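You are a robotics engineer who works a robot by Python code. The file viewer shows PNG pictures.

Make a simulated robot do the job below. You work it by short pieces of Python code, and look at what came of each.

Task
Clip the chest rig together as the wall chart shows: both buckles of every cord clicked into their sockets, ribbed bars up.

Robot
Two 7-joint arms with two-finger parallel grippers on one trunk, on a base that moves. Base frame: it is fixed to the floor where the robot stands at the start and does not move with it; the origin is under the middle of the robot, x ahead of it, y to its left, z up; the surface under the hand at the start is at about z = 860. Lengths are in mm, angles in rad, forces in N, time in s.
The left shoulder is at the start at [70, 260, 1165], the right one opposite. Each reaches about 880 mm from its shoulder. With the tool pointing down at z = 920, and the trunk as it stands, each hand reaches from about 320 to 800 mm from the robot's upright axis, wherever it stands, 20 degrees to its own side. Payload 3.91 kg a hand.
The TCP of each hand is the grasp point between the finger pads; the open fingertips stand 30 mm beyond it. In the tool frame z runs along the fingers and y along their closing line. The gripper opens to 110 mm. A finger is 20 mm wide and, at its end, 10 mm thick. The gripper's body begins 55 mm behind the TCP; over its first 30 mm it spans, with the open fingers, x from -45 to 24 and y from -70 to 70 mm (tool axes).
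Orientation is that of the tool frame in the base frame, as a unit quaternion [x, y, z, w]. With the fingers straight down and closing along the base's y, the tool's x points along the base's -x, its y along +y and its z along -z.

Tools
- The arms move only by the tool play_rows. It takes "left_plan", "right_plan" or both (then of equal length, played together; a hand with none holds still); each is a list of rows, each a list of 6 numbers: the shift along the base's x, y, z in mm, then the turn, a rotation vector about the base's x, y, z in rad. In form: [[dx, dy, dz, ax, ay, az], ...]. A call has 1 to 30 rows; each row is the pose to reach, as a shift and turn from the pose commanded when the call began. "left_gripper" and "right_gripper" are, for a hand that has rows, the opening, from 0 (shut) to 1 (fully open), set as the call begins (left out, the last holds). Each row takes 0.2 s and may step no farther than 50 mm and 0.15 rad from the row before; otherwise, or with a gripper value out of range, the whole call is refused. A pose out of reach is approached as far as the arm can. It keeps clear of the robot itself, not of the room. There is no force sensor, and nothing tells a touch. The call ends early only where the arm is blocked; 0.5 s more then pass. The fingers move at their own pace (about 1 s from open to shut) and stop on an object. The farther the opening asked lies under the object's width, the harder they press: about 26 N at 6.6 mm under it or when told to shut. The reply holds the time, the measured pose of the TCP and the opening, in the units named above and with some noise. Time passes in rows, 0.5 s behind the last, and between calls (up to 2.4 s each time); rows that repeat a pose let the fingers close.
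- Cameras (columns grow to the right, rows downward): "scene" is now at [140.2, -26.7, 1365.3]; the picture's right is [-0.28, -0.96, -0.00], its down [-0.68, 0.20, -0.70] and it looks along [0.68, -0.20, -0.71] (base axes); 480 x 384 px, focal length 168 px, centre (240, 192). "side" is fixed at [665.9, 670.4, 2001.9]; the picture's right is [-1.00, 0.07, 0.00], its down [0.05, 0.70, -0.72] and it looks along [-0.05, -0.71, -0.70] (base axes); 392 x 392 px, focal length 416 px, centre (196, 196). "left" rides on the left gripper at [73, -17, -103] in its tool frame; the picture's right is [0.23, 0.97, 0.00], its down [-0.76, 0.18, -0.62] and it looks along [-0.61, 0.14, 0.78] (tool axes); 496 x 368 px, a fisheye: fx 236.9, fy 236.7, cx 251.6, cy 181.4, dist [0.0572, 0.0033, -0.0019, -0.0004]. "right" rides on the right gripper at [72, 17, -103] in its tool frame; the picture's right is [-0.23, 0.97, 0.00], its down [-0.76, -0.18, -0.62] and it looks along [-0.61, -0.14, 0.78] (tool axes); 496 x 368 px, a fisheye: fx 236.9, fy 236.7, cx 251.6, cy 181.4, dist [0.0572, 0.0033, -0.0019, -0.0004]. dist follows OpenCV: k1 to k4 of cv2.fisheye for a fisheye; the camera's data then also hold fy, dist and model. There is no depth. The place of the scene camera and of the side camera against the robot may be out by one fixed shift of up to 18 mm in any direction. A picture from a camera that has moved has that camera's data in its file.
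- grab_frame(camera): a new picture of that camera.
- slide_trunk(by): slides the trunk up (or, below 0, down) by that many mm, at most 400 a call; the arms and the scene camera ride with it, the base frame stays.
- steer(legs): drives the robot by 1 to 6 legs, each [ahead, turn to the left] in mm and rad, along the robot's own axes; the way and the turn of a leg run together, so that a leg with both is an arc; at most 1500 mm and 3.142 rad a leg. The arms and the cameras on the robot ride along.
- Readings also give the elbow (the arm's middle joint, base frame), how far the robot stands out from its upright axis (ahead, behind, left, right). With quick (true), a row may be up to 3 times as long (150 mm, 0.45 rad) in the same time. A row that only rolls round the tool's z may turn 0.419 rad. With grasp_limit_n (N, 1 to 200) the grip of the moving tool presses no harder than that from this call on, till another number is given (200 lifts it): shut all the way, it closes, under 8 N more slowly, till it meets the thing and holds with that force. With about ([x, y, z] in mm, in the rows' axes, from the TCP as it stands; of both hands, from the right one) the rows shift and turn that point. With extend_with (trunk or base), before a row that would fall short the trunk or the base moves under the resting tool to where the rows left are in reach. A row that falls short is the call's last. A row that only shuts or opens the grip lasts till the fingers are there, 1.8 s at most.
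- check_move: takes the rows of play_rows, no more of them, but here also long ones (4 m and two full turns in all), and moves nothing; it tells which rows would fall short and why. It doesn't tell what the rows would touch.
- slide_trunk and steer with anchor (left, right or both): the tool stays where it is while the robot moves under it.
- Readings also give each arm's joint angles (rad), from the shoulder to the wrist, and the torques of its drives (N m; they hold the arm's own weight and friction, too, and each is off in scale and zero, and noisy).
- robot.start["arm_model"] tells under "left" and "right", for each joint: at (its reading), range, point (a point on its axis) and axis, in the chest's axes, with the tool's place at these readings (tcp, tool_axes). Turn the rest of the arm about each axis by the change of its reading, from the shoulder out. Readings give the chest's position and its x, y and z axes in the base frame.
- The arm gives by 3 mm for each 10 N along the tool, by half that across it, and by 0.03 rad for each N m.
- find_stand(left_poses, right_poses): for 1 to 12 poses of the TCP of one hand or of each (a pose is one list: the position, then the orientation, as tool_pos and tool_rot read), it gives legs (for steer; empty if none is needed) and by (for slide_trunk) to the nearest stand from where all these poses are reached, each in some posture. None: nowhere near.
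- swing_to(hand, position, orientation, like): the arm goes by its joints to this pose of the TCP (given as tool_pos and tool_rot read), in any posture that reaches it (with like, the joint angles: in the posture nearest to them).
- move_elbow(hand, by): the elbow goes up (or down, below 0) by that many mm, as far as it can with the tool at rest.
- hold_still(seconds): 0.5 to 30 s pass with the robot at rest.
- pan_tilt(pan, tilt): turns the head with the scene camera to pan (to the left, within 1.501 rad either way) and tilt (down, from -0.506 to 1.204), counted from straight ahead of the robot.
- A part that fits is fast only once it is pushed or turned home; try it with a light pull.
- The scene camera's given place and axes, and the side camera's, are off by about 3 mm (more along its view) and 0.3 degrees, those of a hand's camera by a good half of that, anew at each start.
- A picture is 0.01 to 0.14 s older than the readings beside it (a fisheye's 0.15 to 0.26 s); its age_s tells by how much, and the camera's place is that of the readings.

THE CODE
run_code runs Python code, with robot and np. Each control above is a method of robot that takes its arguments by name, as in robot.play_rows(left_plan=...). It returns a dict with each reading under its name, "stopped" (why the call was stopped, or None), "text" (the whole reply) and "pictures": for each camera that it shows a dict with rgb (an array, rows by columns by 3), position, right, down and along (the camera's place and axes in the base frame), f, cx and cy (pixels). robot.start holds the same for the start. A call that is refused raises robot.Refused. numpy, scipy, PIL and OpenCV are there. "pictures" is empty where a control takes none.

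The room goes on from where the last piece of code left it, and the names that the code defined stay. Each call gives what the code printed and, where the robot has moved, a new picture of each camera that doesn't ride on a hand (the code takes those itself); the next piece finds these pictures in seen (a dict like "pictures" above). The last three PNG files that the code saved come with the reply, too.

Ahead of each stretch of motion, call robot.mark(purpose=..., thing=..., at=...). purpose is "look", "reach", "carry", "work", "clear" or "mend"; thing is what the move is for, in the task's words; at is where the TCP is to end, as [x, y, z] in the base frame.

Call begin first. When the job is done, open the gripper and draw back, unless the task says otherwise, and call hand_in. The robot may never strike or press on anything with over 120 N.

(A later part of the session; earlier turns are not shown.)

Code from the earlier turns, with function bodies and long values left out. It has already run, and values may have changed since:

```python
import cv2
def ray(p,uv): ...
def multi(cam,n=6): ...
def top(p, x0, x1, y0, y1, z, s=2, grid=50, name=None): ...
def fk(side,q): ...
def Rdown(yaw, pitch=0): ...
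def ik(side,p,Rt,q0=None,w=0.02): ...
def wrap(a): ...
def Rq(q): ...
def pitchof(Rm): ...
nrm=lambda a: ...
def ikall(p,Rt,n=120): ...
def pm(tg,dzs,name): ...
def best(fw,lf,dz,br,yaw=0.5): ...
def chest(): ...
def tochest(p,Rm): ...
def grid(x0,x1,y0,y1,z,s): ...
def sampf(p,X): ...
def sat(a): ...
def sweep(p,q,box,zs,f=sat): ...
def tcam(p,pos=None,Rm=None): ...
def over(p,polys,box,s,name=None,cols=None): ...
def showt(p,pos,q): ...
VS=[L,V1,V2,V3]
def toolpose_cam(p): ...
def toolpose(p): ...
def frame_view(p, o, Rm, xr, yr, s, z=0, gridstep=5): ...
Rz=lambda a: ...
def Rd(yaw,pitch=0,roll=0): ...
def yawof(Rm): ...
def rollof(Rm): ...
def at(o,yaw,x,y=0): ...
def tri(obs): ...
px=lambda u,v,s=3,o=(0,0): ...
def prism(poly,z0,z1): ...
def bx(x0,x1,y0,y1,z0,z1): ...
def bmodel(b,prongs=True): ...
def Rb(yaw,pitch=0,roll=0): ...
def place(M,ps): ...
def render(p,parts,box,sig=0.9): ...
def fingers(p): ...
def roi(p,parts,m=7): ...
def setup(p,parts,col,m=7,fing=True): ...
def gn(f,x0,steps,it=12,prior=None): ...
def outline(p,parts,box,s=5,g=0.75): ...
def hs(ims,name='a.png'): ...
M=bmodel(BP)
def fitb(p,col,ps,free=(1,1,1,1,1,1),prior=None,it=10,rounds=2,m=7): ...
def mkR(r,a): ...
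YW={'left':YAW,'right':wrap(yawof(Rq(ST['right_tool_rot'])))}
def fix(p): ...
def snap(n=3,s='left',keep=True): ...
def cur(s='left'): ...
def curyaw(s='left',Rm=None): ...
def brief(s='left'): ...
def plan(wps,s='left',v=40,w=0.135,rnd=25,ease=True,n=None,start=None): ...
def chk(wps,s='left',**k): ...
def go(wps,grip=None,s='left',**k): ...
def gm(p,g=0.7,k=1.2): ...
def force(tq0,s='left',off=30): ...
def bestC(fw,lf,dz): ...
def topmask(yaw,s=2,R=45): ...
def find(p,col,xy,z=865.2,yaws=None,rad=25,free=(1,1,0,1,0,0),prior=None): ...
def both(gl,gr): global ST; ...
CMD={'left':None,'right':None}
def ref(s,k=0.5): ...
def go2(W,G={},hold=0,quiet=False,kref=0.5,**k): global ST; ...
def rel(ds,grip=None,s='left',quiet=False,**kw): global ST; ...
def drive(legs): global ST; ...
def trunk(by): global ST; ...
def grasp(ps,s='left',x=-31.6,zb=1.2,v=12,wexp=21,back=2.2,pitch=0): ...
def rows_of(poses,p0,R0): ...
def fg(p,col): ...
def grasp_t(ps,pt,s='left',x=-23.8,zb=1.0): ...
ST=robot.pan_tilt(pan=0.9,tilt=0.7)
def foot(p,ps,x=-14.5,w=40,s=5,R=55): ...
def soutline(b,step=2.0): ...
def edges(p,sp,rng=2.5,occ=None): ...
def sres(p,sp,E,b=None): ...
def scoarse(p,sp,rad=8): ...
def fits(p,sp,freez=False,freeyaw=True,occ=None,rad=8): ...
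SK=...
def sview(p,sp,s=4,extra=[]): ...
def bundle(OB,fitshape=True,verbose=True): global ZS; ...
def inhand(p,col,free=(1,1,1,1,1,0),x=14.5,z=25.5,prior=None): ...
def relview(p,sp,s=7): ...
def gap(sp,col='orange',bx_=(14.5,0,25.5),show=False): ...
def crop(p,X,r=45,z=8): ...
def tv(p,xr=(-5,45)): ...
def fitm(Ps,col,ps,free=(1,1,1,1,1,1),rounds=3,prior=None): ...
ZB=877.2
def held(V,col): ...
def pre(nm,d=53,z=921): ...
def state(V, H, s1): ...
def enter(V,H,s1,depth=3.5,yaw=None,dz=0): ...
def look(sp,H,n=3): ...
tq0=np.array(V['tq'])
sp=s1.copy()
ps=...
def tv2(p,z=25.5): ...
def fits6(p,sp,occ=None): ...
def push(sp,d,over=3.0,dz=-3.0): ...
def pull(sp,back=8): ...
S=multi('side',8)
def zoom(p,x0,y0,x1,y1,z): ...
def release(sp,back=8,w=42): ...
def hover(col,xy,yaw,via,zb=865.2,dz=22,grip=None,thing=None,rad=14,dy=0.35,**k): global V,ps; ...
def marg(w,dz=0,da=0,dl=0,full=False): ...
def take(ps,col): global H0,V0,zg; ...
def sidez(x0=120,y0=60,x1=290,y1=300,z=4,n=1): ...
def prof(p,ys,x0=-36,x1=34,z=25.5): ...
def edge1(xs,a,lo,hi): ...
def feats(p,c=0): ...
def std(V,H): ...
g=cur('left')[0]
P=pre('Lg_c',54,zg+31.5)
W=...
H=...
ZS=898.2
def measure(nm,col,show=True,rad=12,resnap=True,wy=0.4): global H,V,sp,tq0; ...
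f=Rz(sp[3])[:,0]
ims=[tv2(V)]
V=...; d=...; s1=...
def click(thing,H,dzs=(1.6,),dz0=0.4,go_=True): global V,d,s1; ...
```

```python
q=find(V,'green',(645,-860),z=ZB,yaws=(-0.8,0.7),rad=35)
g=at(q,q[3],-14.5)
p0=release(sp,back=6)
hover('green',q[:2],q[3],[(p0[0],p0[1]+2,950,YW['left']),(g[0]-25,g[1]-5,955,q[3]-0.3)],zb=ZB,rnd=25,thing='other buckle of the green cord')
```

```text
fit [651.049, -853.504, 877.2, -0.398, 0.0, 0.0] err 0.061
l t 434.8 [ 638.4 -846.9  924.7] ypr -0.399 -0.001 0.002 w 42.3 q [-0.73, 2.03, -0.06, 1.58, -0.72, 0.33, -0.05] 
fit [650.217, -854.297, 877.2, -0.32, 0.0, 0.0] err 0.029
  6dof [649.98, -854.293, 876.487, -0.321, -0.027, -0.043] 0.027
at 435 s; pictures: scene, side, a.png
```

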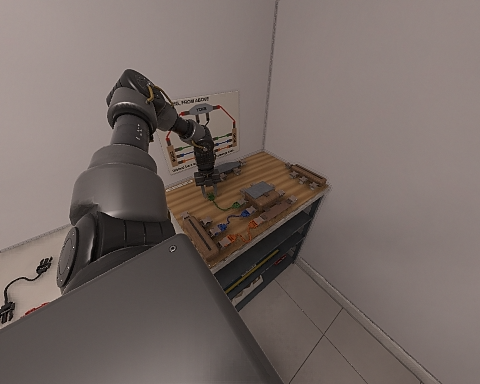

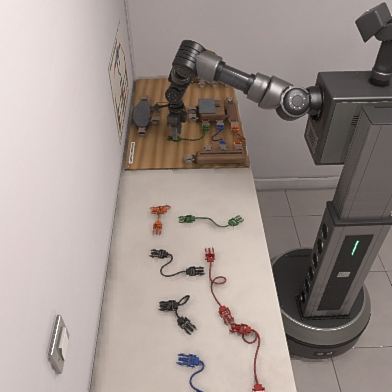

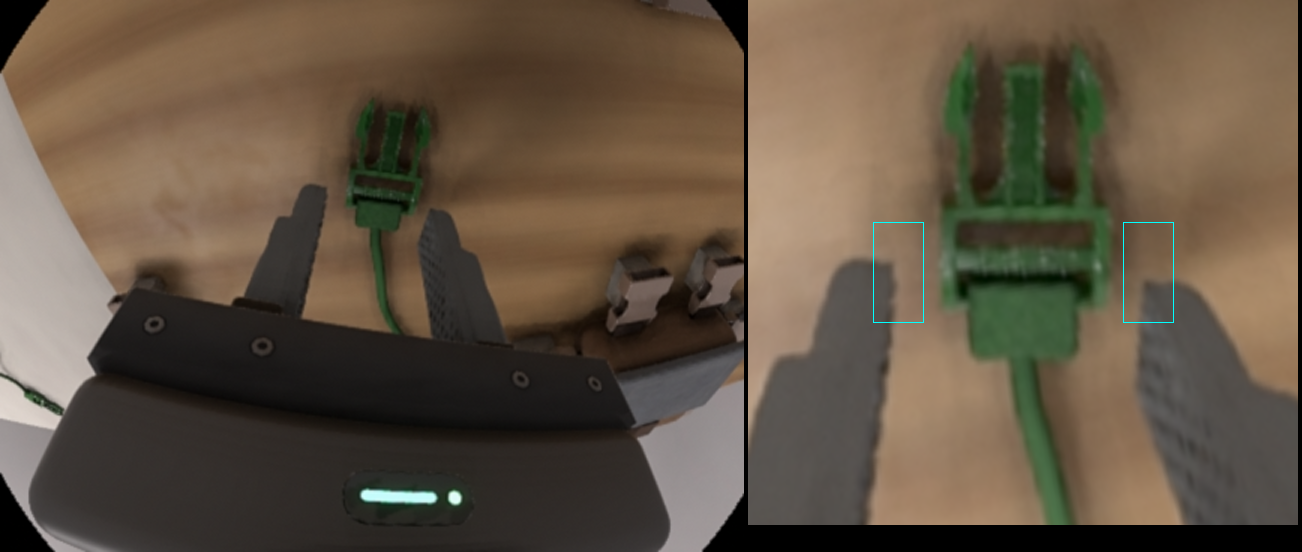

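```python
take(ps,'green')
P=pre('Lg_s',54,922.5); print(P)
robot.mark(purpose='carry',thing='other buckle of the green cord',at=list(P[:3]))
p0=cur('left')[0]
W=[(p0[0]-8,p0[1]+2,930,-0.28),(568,-834,936,0.6),(P[0]+6,P[1]-3,928,P[3]-0.08),P]
if chk(W):
    go(W,rnd=20,v=30)
    if measure('Lg_s','green'): click('green cord buckle into the left strap socket',H)
```

```text
l t 436.5 [ 633.5 -849.9  902.8] ypr -0.321 -0.001 0.000 w 32.1 q [-0.83, 2.02, 0.0, 1.56, -0.69, 0.31, 0.04] 
  held o [14.9   0.35 26.62] tip [42.87  0.49 27.92] dyaw -0.005 pitch -0.046 err 0.046
  grasp height (bench-equivalent) 890.8 cmd 891.2
(np.float64(505.22931581728375), np.float64(-820.9709614285782), 922.5, np.float64(1.5379999999999998))
check: every row is in reach
l t 440.1 [ 503.3 -822.7  923.1] ypr 1.537 0.004 -0.003 w 32.2 q [-0.78, 1.94, 0.25, 2.03, -0.96, 0.01, 2.21] 
  held o [15.3   0.3  25.73] tip [43.22  1.34 27.57] dyaw -0.037 pitch -0.066 err 0.050
  feats [ 26.1  -2.9 -30.9  29.   28. ]
 socket [ 507.176 -769.74   898.363    1.544] free z 898.7 e 0.16 n 37 tcp [ 503.3 -822.7  923.1] cmd [ 505.2 -821.   922.5] tip [-9.3  0.9  0.4]
  tip in socket [-9.34  0.87  0.38] dyaw 0.040
  tip in socket [ 2.2   0.17 -0.99] face at -25.8 tcp z 922.3 cmd 922.5 pitch 0.002 sz 898.9 F [0.6 0.6 2.1] e 0.12
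  tip in socket [28.55 -0.41 -3.68] face at 0.6 tcp z 919.8 cmd 920.4 pitch -0.005 sz 898.8 F [9.1 2.3 6.1] e 0.13
  tip in socket [28.76 -0.44 -3.4 ] face at 0.8 tcp z 919.9 cmd 920.4 pitch 0.014 sz 899.4 F [-5.7  2.  -0.5] e 0.17
HOLDS
at 444 s; pictures: scene, side, b.png, a.png
```

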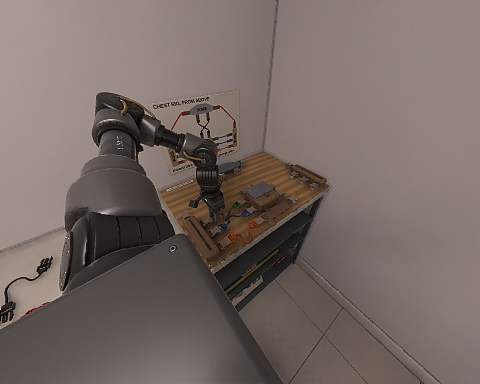

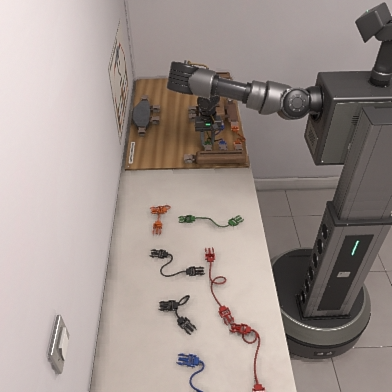

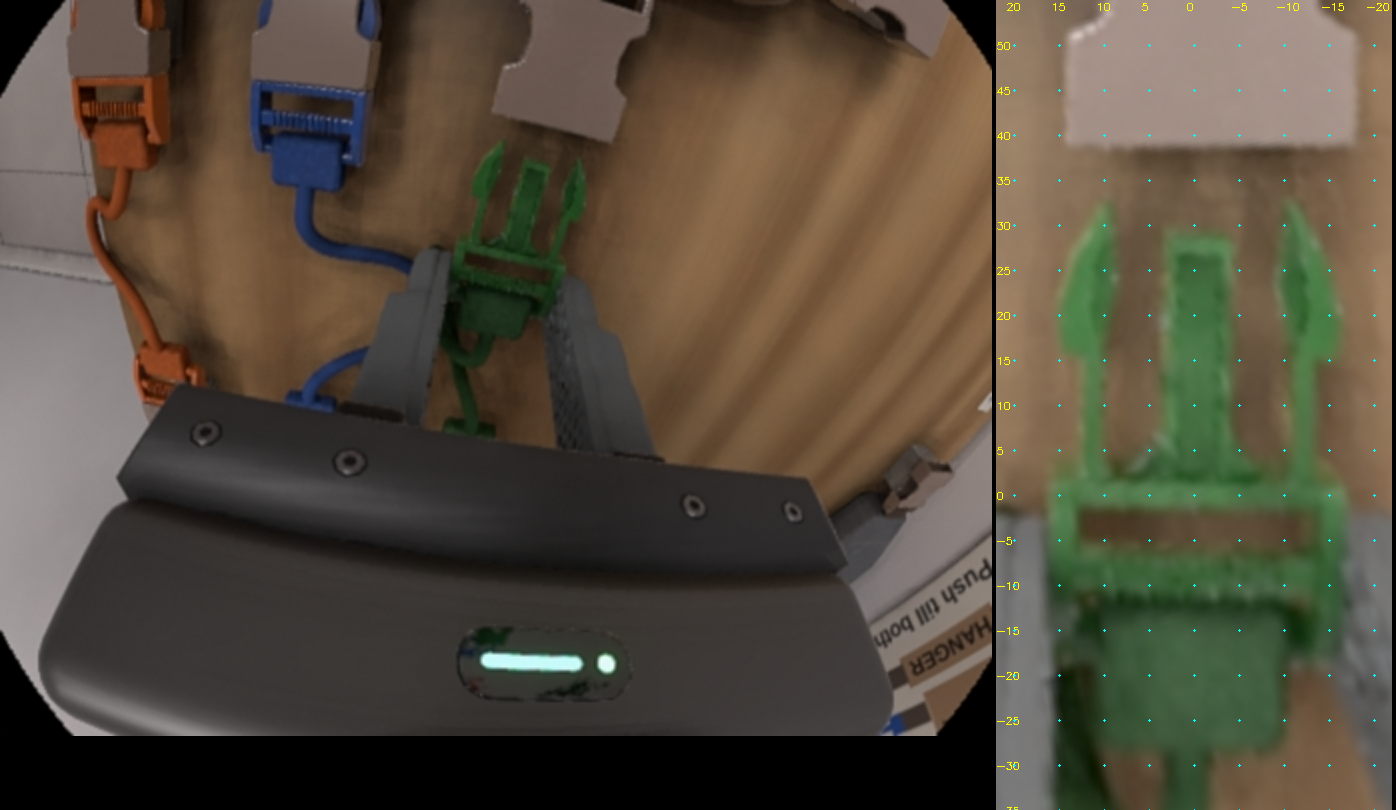

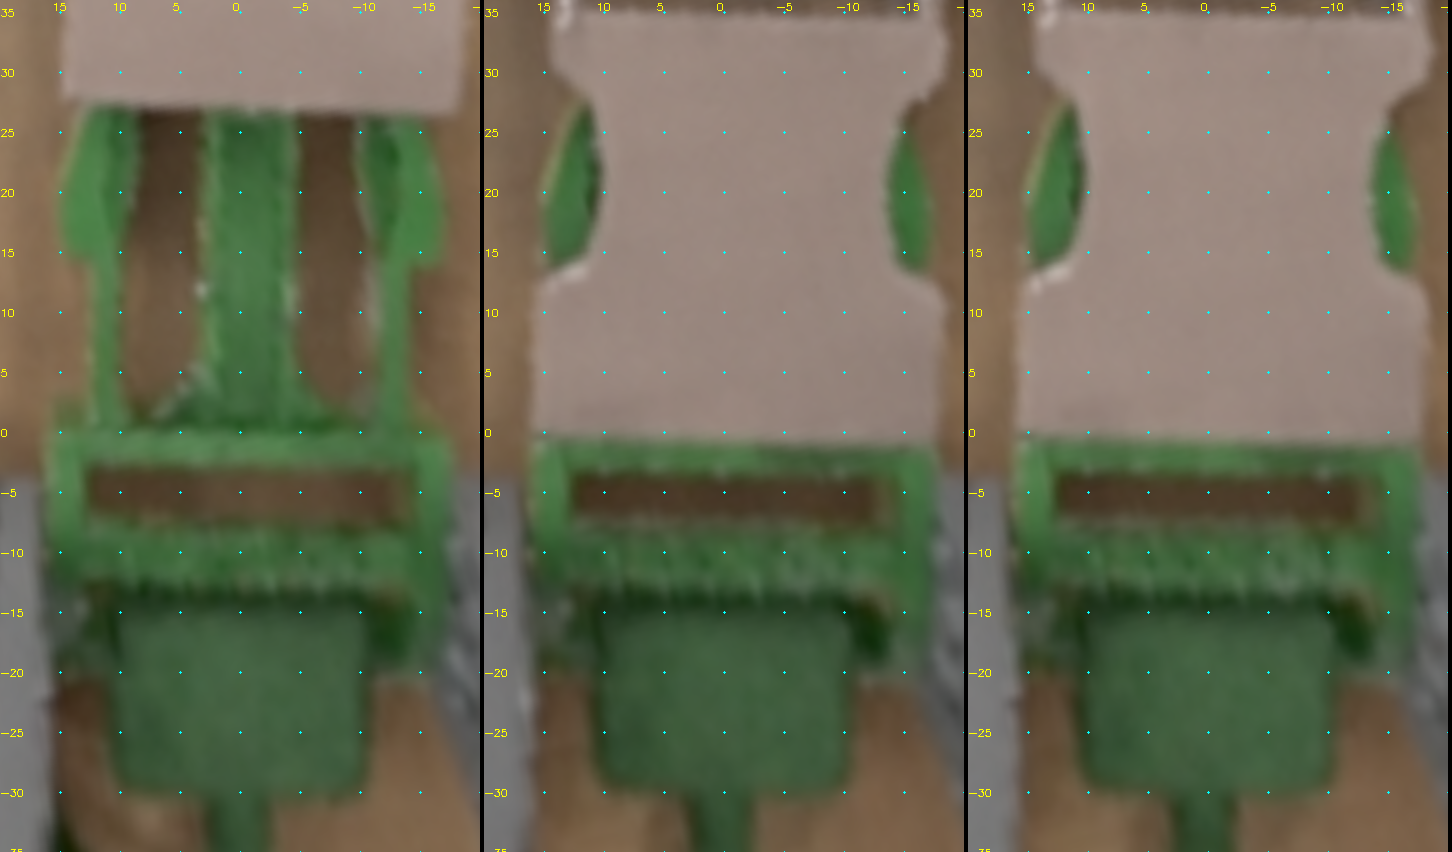

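```python
S2=multi('side',10); C2=multi('scene',10)
top(S,300,920,-1520,-850,897,s=1.6,name='b.png')
top(C2,300,920,-1520,-850,897,s=1.6,name='c.png')
hs([zoom(S,120,55,270,135,8)])
print({k:ST[k] for k in ST if k not in('pictures','text')})
```

```text
{'stopped': None, 'clock': 444.2, 'left_tool_pos': [507.8, -785.7, 919.7], 'left_tool_rot': [0.71, 0.704, 0.005, -0.005], 'left_grip_width': 32.5, 'left_joint angles': [-0.639, 1.831, 0.164, 2.105, -1.054, -0.051, 2.215], 'left_joint torques': [8.66, 15.71, 9.77, -3.68, 1.49, -0.15, -0.01], 'left_elbow': [611.9, -620.7, 1306.5], 'right_tool_pos': [-346.9, -856.2, 1126.1], 'right_tool_rot': [-0.698, 0.716, 0.001, -0.002], 'right_grip_width': 29.8, 'right_joint angles': [2.395, 0.812, -2.18, 2.21, -1.278, 0.447, -0.279], 'right_joint torques': [14.08, -8.53, 7.03, -3.12, -0.18, -0.2, -0.21], 'right_elbow': [-532.7, -703.6, 1435.8], "left joints allow a turn about the tool's z of": [5.236, -0.698], 'trunk travel left (down, up)': [-751.0, 189.0], 'robot x, y, heading': [-5.3, -444.8, -1.595], 'stands out': [520.0, 284.0, 703.0, 595.0], 'chest position': [-7.0, -443.1, 1241.6], 'chest axes': [[-0.0269, -0.9996, 0.0009], [0.9996, -0.0269, -0.0003], [0.0003, 0.0009, 1.0]], 'head pan, tilt': [0.901, 0.7]}
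at 444 s; pictures: b.png, c.png, a.png
```

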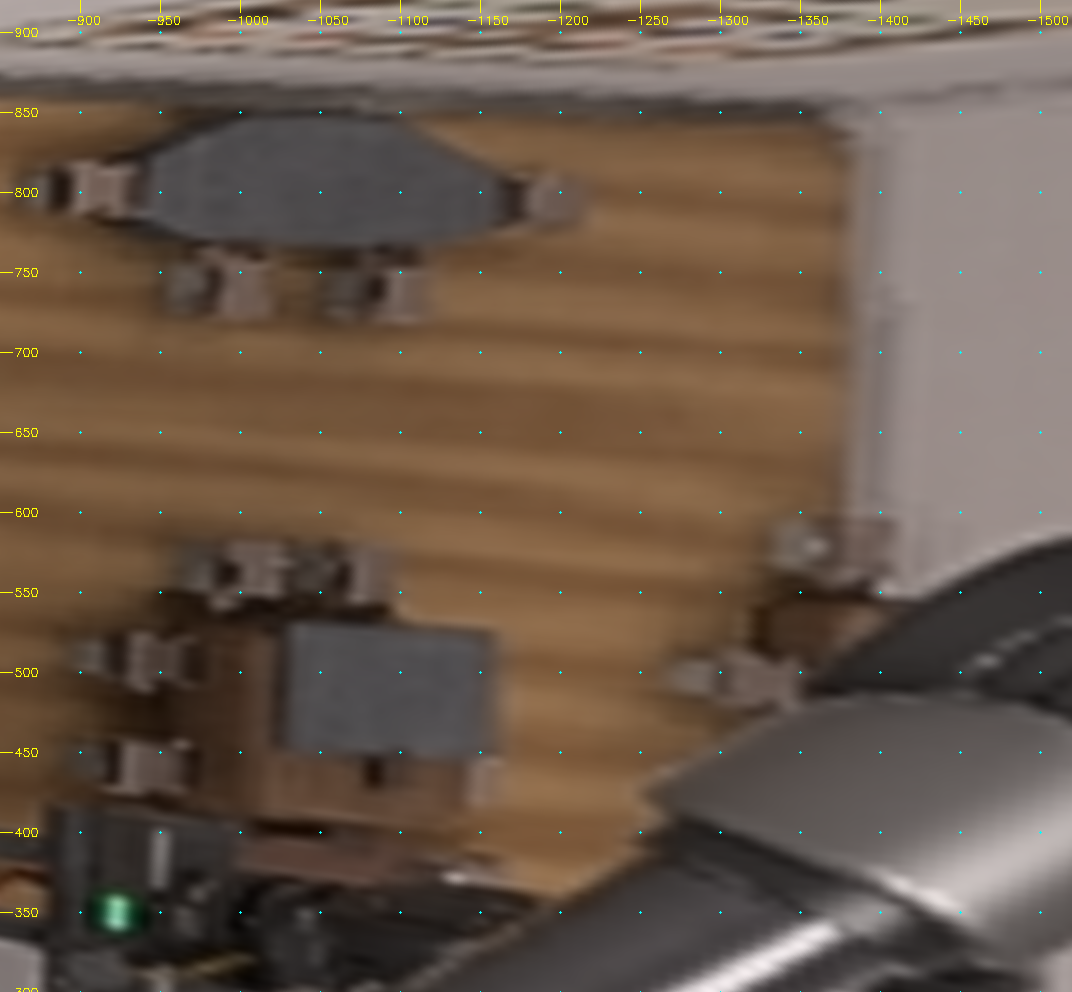

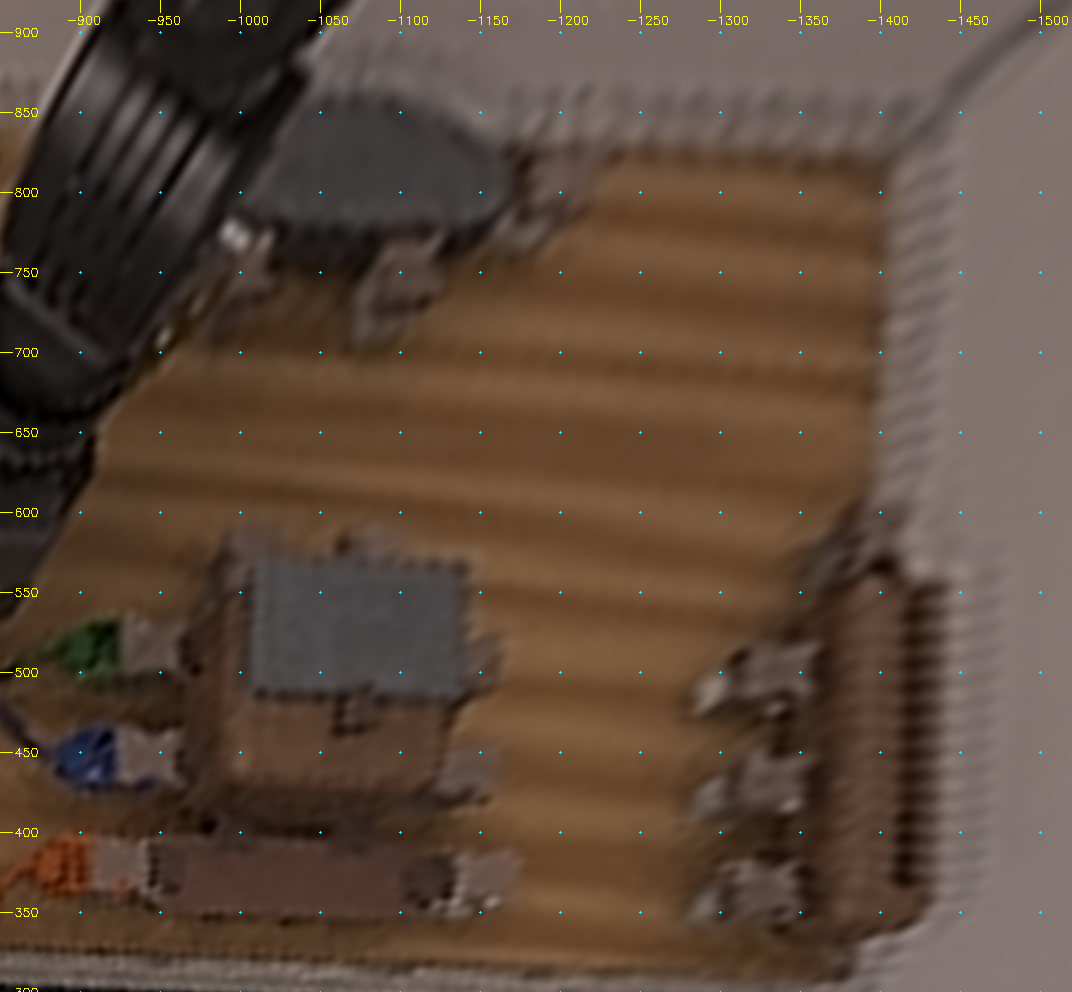

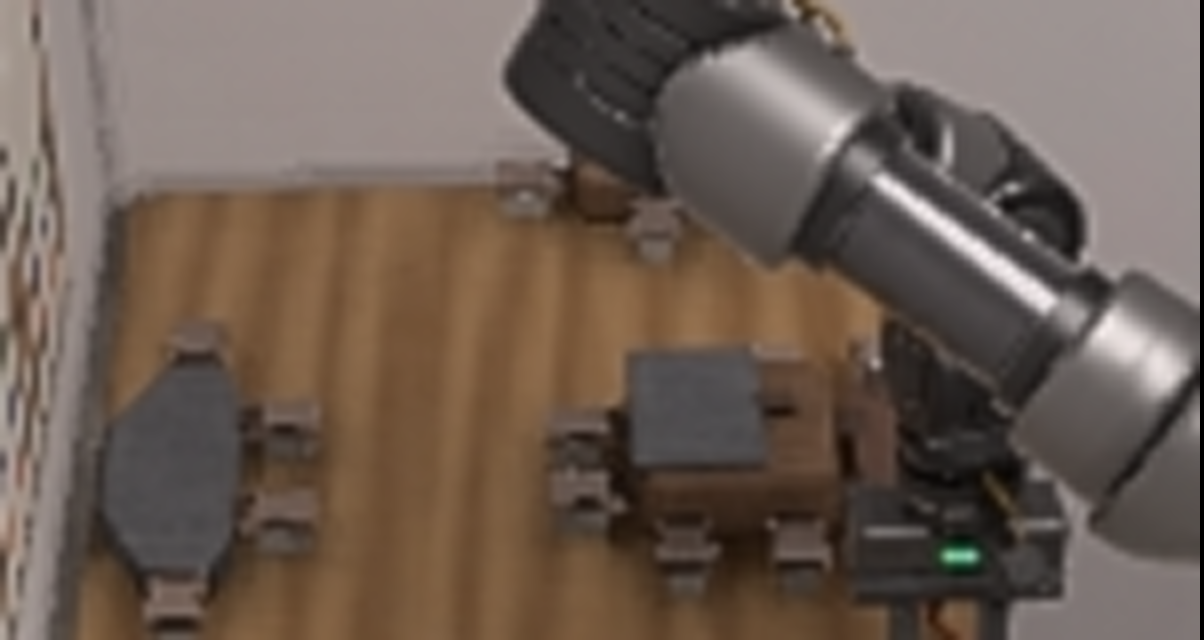

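```python
top(C2,-500,400,-1800,-1100,0,s=1.0,name='b.png')
top(S2,-500,400,-1800,-1100,0,s=1.0,name='c.png')
hs([zoom(C2,230,0,330,280,4),zoom(S2,100,0,160,180,6)])
```

```text
at 444 s; pictures: b.png, c.png, a.png
```

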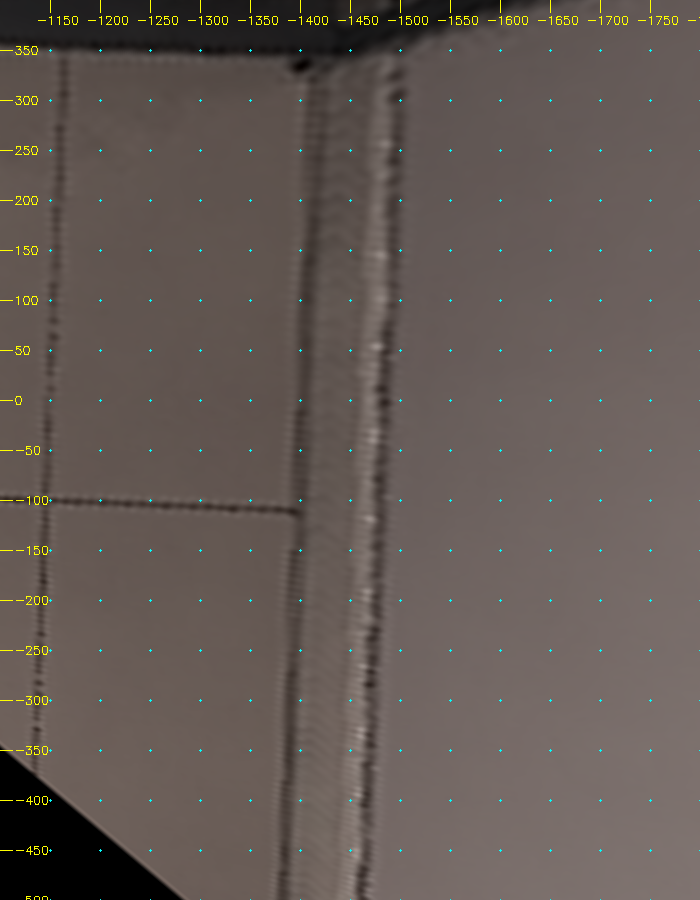

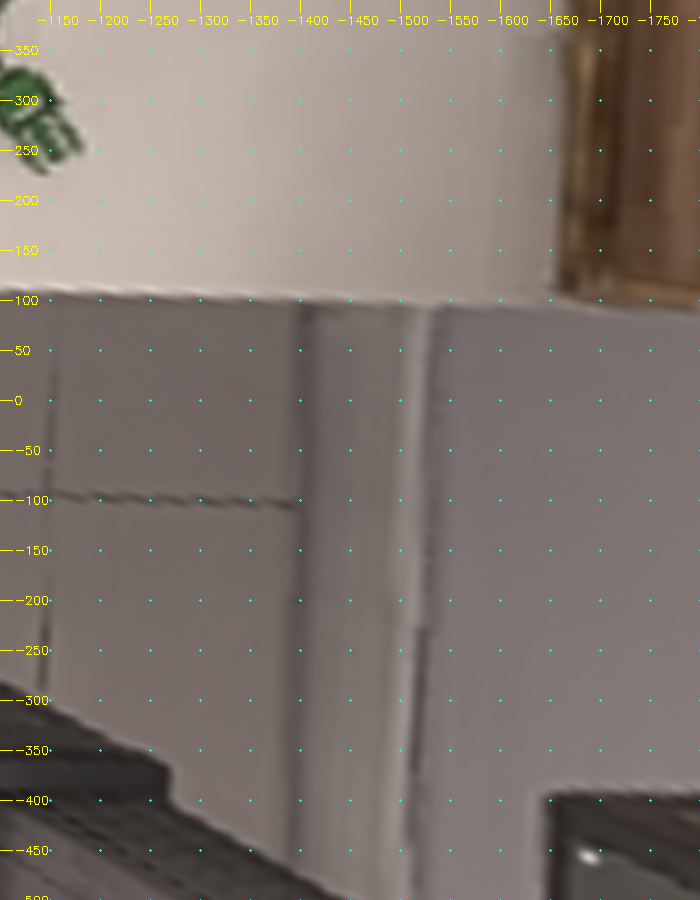

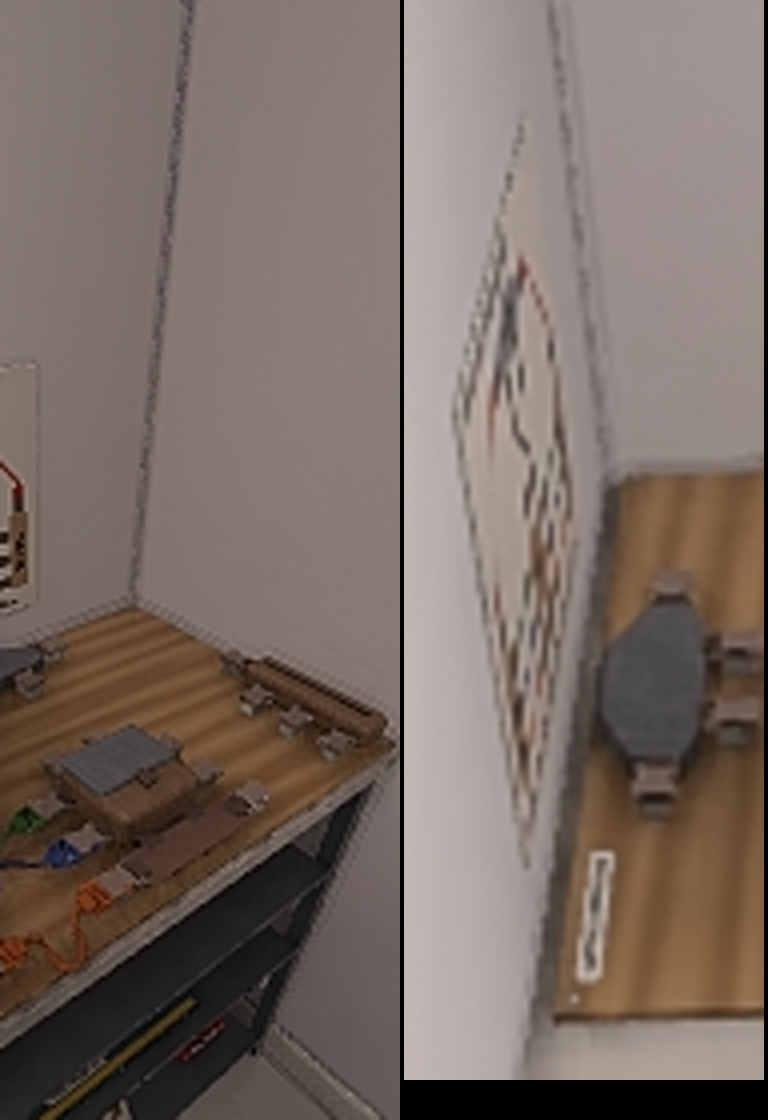

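```python
ims=[]
for i,p in enumerate(VS):
    if i>=86 and p['w']>40 and p['tcp'][1]<-800:
        print(i,p['tcp'].round(0)); ims.append(top(gm(p),500,840,-1150,-850,898,s=1.8))
hs(ims)
p=VS[-1]
def totool(p,uv,zt):
    d=p['R'].T@ray(p,np.array(uv,float)); o=p['R'].T@(p['position']-p['tcp']); return (o+d*(zt-o[2])/d[2]).round(1)
for uv in [(89,192.5),(405,239),(60,238),(423,282),(19,328),(446,345)]: print(uv,totool(p,uv,-55),totool(p,uv,-70),totool(p,uv,-85))
```

```text
86 [ 496. -820.  925.]
102 [ 581. -833.  924.]
117 [ 638. -847.  925.]
(89, 192.5) [ 19.7 -55.1 -55. ] [ 36.4 -42.7 -70. ] [ 53.  -30.3 -85. ]
(405, 239) [ 21.3  57.2 -55. ] [ 37.5  34.4 -70. ] [ 53.6  11.7 -85. ]
(60, 238) [-12.9 -79.1 -55. ] [ 13.9 -59.2 -70. ] [ 40.8 -39.3 -85. ]
(423, 282) [-12.8 102.9 -55. ] [ 14.   65.9 -70. ] [ 40.8  28.8 -85. ]
(19, 328) [-489.5 -416.5  -55. ] [-313.4 -290.9  -70. ] [-137.3 -165.4  -85. ]
(446, 345) [-313.6  510.7  -55. ] [-192.6  345.9  -70. ] [-71.6 181.1 -85. ]
at 444 s; pictures: a.png
```

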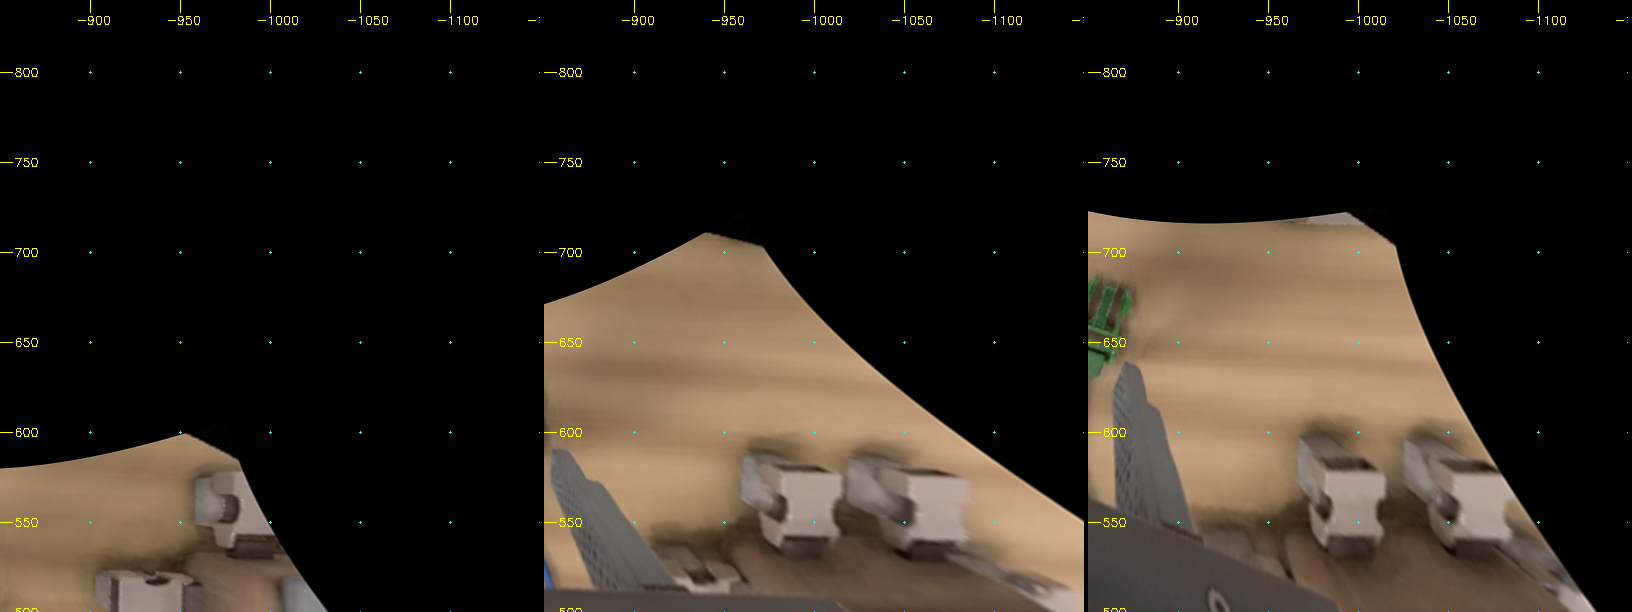

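```python
SK.update(Lo_c=(371.6,-897.6,-1.604),Lb_c=(436.7,-913.5,-1.603),Lg_c=(503.5,-916,-1.603),Lo_s=(375,-765,1.539),Lb_s=(441.4,-767,1.539),Lg_s=(507.2,-769,1.539),Lr_s=(615,-693.5,3.108))
Cc=np.array([577,-1033.]); nl=np.array([0.032,0.9995])
for k in list(SK):
    if k[0]=='L':
        x,y,a=SK[k]; q=np.array([x,y])-2*((np.array([x,y])-Cc)@nl)*nl; SK['R'+k[1:]]=(q[0],q[1],wrap(-0.064-a))
SK['Lk_p']=(577.8,-998,3.109); SK['Rk_p']=(575.6,-1068,3.109)
print({k:np.round(v,2).tolist() for k,v in SK.items()})
idx=[i for i,p in enumerate(VS) if i>86 and p['w']>40 and p['tcp'][1]>-500]; print(idx)
hs([top(gm(VS[idx[0]]),660,780,-480,-300,866,s=5,grid=20),top(gm(VS[70]),660,780,-480,-300,866,s=3,grid=20)])
```

```text
{'Lg_s': [507.2, -769.0, 1.54], 'Lb_s': [441.4, -767.0, 1.54], 'Lo_s': [375.0, -765.0, 1.54], 'Lg_c': [503.5, -916.0, -1.6], 'Lb_c': [436.7, -913.5, -1.6], 'Lo_c': [371.6, -897.6, -1.6], 'Lr_s': [615.0, -693.5, 3.11], 'Rg_s': [490.46, -1292.01, -1.6], 'Rb_s': [424.66, -1289.79, -1.6], 'Ro_s': [358.27, -1287.54, -1.6], 'Rg_c': [496.17, -1145.06, 1.54], 'Rb_c': [429.34, -1143.29, 1.54], 'Ro_c': [363.36, -1154.99, 1.54], 'Rr_s': [593.21, -1374.25, 3.11], 'Lk_p': [577.8, -998.0, 3.11], 'Rk_p': [575.6, -1068.0, 3.11]}
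[96, 108]
at 444 s; pictures: a.png
```

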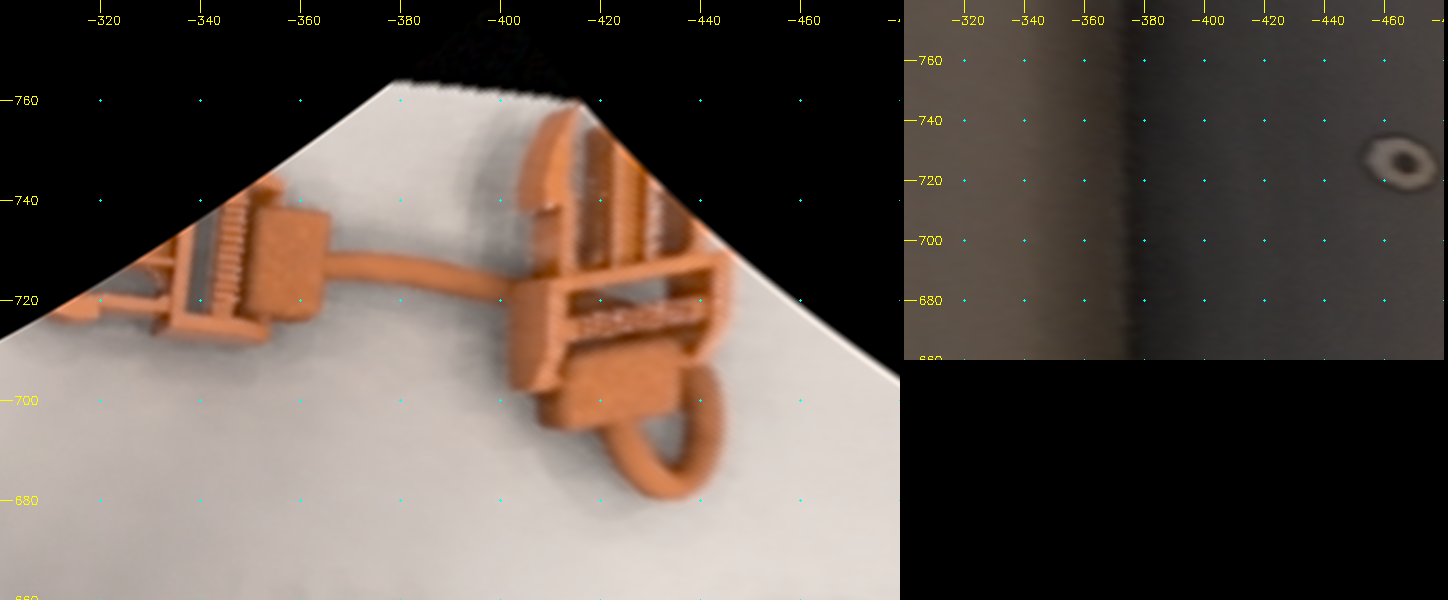

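```python
p0=cur('left')[0]
g=at((729,-335),1.5,-14.5)
via=[(p0[0],p0[1],965,YW['left']),(620,-740,975,1.5),(725,-540,965,1.5),(g[0],g[1]-14,940,1.5)]
ok=chk(via+[(*g,891,1.5)])
chk(via+[(*g,891,1.5),(g[0],g[1]-15,980,1.5),(730,-400,1090,1.2),(745,-480,1125,0.2),(750,-640,1125,-1.2),(665,-815,1125,-2.3)])
pr=cur('right')[0]; RT=(pr[0]-165,pr[1]+120,pr[2],YW['right'])
okr=chk([RT],'right')
if ok and okr:
    p0=release(sp,back=8)
    robot.mark(purpose='reach',thing='second orange cord buckle',at=[g[0],g[1],891])
    go2({'left':via+[(*g,913,1.5)],'right':[RT]},rnd=45,v=45)
    V=snap(3); ps=find(V,'orange',(729,-335),yaws=(1.2,1.8),rad=12)
    q,e,_=fitb(V,'orange',[ps]); print('  6dof',q[0].round(3).tolist(),'%.3f'%e,ST['stands out'])
    hs([cv2.resize(np.clip(V['rgb'],0,255).astype(np.uint8),None,fx=1.5,fy=1.5,interpolation=cv2.INTER_CUBIC),foot(V,ps)])
```

```text
check: every row is in reach
check: every row is in reach
check: right hand would fall short: row 5, 6, 7 (row 5: joint 3, 5 at its end (1 is at the shoulder); short by 16.0 mm and 0.0 rad; another posture of the arm reaches the last pose; with extend_with the robot looks for a place from which the rows are in reach)
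at 444 s; pictures: scene, side
```

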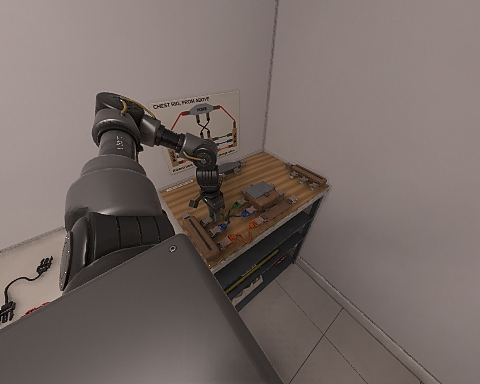

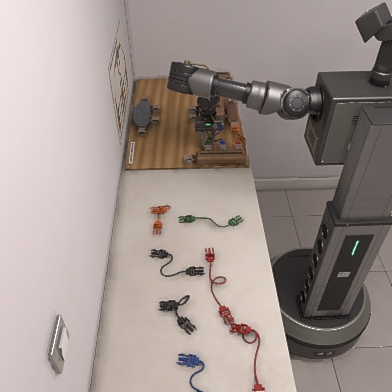

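```python
for dx,dy,dz,da in [(0,100,-150,0),(-40,110,-200,0),(0,120,-250,0),(-60,100,-120,0),(0,60,-60,1.2),(0,60,-60,-1.2)]:
    print(dx,dy,dz,da,end=' '); chk([(pr[0]+dx,pr[1]+dy,pr[2]+dz,YW['right']+da)],'right')
```

```text
0 100 -150 0 check: right hand would fall short: row 5, 6 (row 5: joint 3, 4 at its end (1 is at the shoulder); short by 27.0 mm and 0.0 rad; the last pose is in reach with the trunk moved by 50.0 mm; with extend_with the robot looks for a place from which the rows are in reach)
-40 110 -200 0 check: every row is in reach
0 120 -250 0 check: every row is in reach
-60 100 -120 0 check: every row is in reach
0 60 -60 1.2 check: every row is in reach
0 60 -60 -1.2 check: every row is in reach
at 444 s; pictures: scene, side
```

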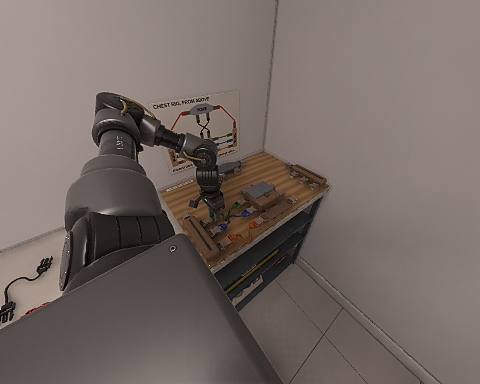

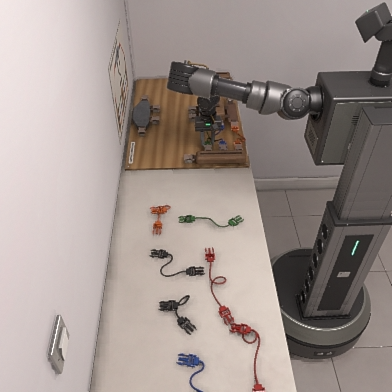

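```python
RT=(pr[0]-60,pr[1]+100,pr[2]-120,YW['right'])
p0=release(sp,back=8)
robot.mark(purpose='reach',thing='second orange cord buckle',at=[g[0],g[1],891])
go2({'left':via+[(*g,913,1.5)],'right':[RT]},rnd=45,v=45)
V=snap(3); ps=find(V,'orange',(729,-335),yaws=(1.2,1.8),rad=12)
q,e,_=fitb(V,'orange',[ps]); print('  6dof',q[0].round(3).tolist(),'%.3f'%e,ST['stands out'])
hs([cv2.resize(np.clip(V['rgb'],0,255).astype(np.uint8),None,fx=1.5,fy=1.5,interpolation=cv2.INTER_CUBIC),foot(V,ps)])
```

```text
l t 449.4 [ 727.3 -350.   912.3] ypr 1.500 0.002 -0.003 w 42.0 q [0.83, 2.22, -2.25, 1.6, -0.26, 0.4, 1.02] 
r t 449.4 [-408.3 -755.9 1009. ] ypr -1.597 -0.005 -0.004 w 29.8 q [2.41, 1.06, -2.56, 2.51, -1.14, 0.05, -0.31] 
fit [731.415, -336.962, 865.2, 1.458, 0.0, 0.0] err 0.020
  6dof [731.502, -337.152, 864.572, 1.455, -0.037, 0.009] 0.020 [424.0, 284.0, 789.0, 659.0]
at 449 s; pictures: scene, side, a.png
```

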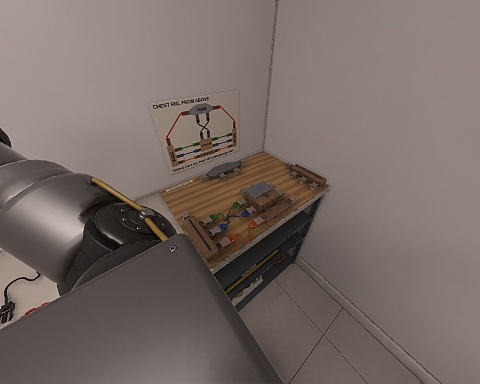

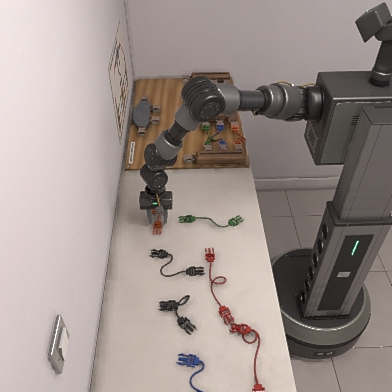

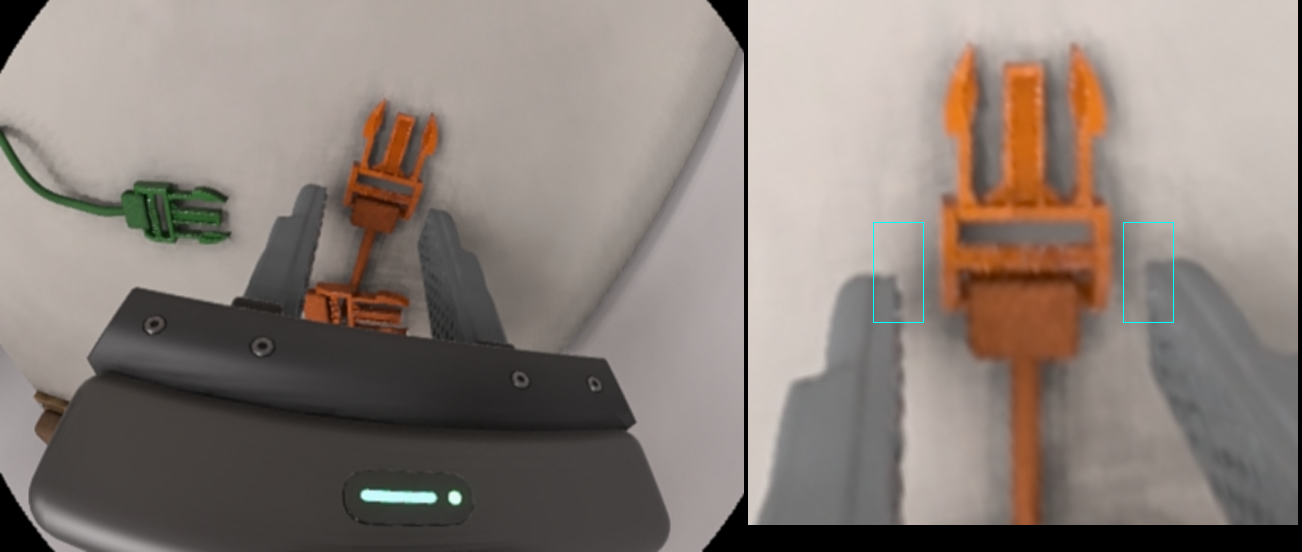

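```python
take(ps,'orange')
g=cur('left')[0]
robot.mark(purpose='carry',thing='second orange cord',at=[360,-1233,923])
W=[(g[0],g[1]-15,970,1.46),(725,-405,1085,1.2),(745,-485,1125,0.1),(745,-650,1125,-1.4),(665,-815,1122,-2.4)]
if chk(W):
    go(W,v=30,rnd=60)
    hs([sidez(120,40,270,240,5)])
```

```text
l t 451.5 [ 729.7 -351.3  890.9] ypr 1.461 -0.001 0.005 w 32.2 q [0.89, 2.18, -2.31, 1.56, -0.24, 0.38, 0.99] 
  held o [14.33  0.31 25.68] tip [42.32  0.27 26.45] dyaw 0.001 pitch -0.028 err 0.025
  grasp height (bench-equivalent) 890.9 cmd 891.2
check: every row is in reach
l t 459.5 [ 664.9 -814.5 1122.1] ypr -2.400 -0.002 -0.001 w 32.5 q [-0.42, 2.57, -0.83, 1.67, -0.05, 0.78, -1.81]
at 460 s; pictures: scene, side, a.png
```

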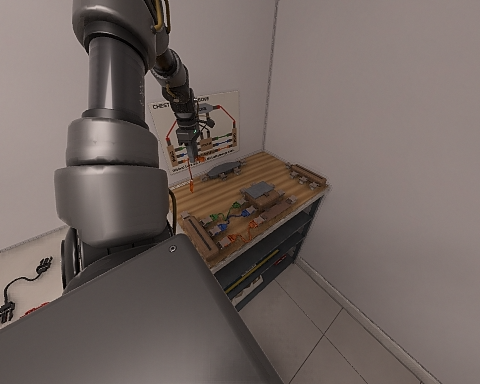

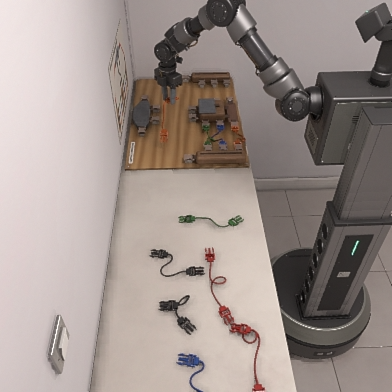

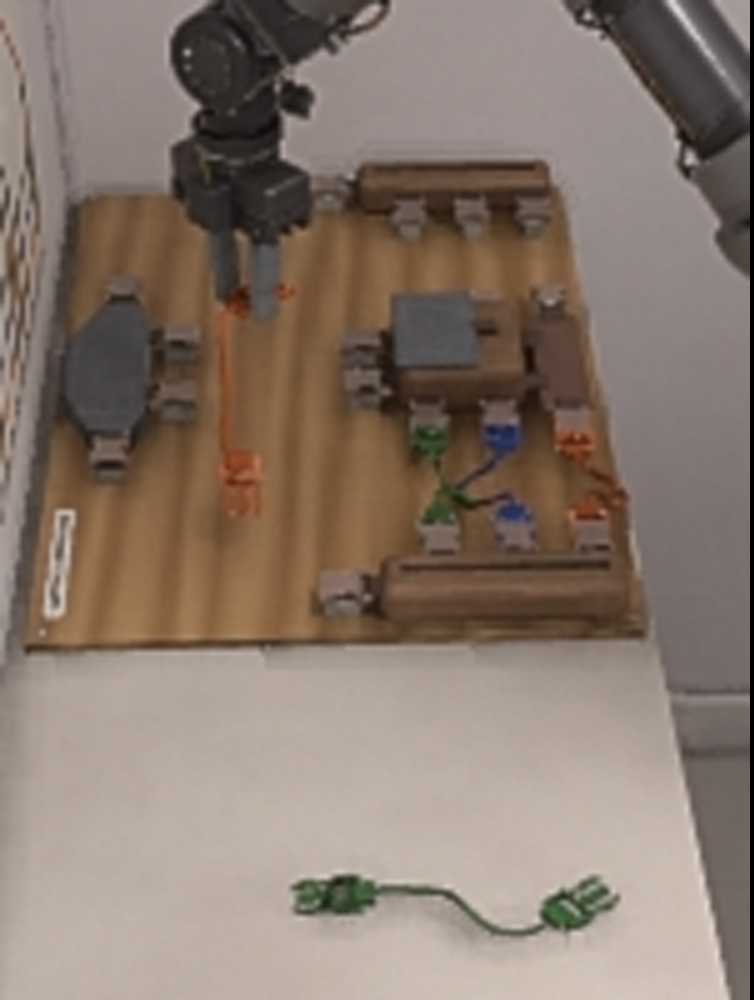

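```python
drive([[378,0]]); brief()
C3=multi('scene',3)
hs([sidez(120,20,270,180,5),top(C3,300,700,-1450,-1080,897,s=2)])
P=pre('Ro_s',55,922.7); print(P)
W=[(590,-1226,1110,-2.55),(505,-1230,1072,-2.6),(442,-1229,1020,-2.5),(372,-1226,960,-2.0),(P[0]+1,P[1]+3,932,P[3]-0.05),P]
chk(W+[(*at(P,P[3],45),920,P[3])])
```

```text
base [-16.7, -823.4, -1.597] 
l t 465.0 [  654.9 -1192.   1123.3] ypr -2.398 0.001 -0.001 w 32.5 q [-0.42, 2.57, -0.84, 1.67, -0.05, 0.78, -1.81] 
(np.float64(360.041167896802), np.float64(-1232.5711151409512), 922.7, np.float64(-1.6029999999999998))
check: every row is in reach
at 467 s; pictures: scene, side, a.png
```

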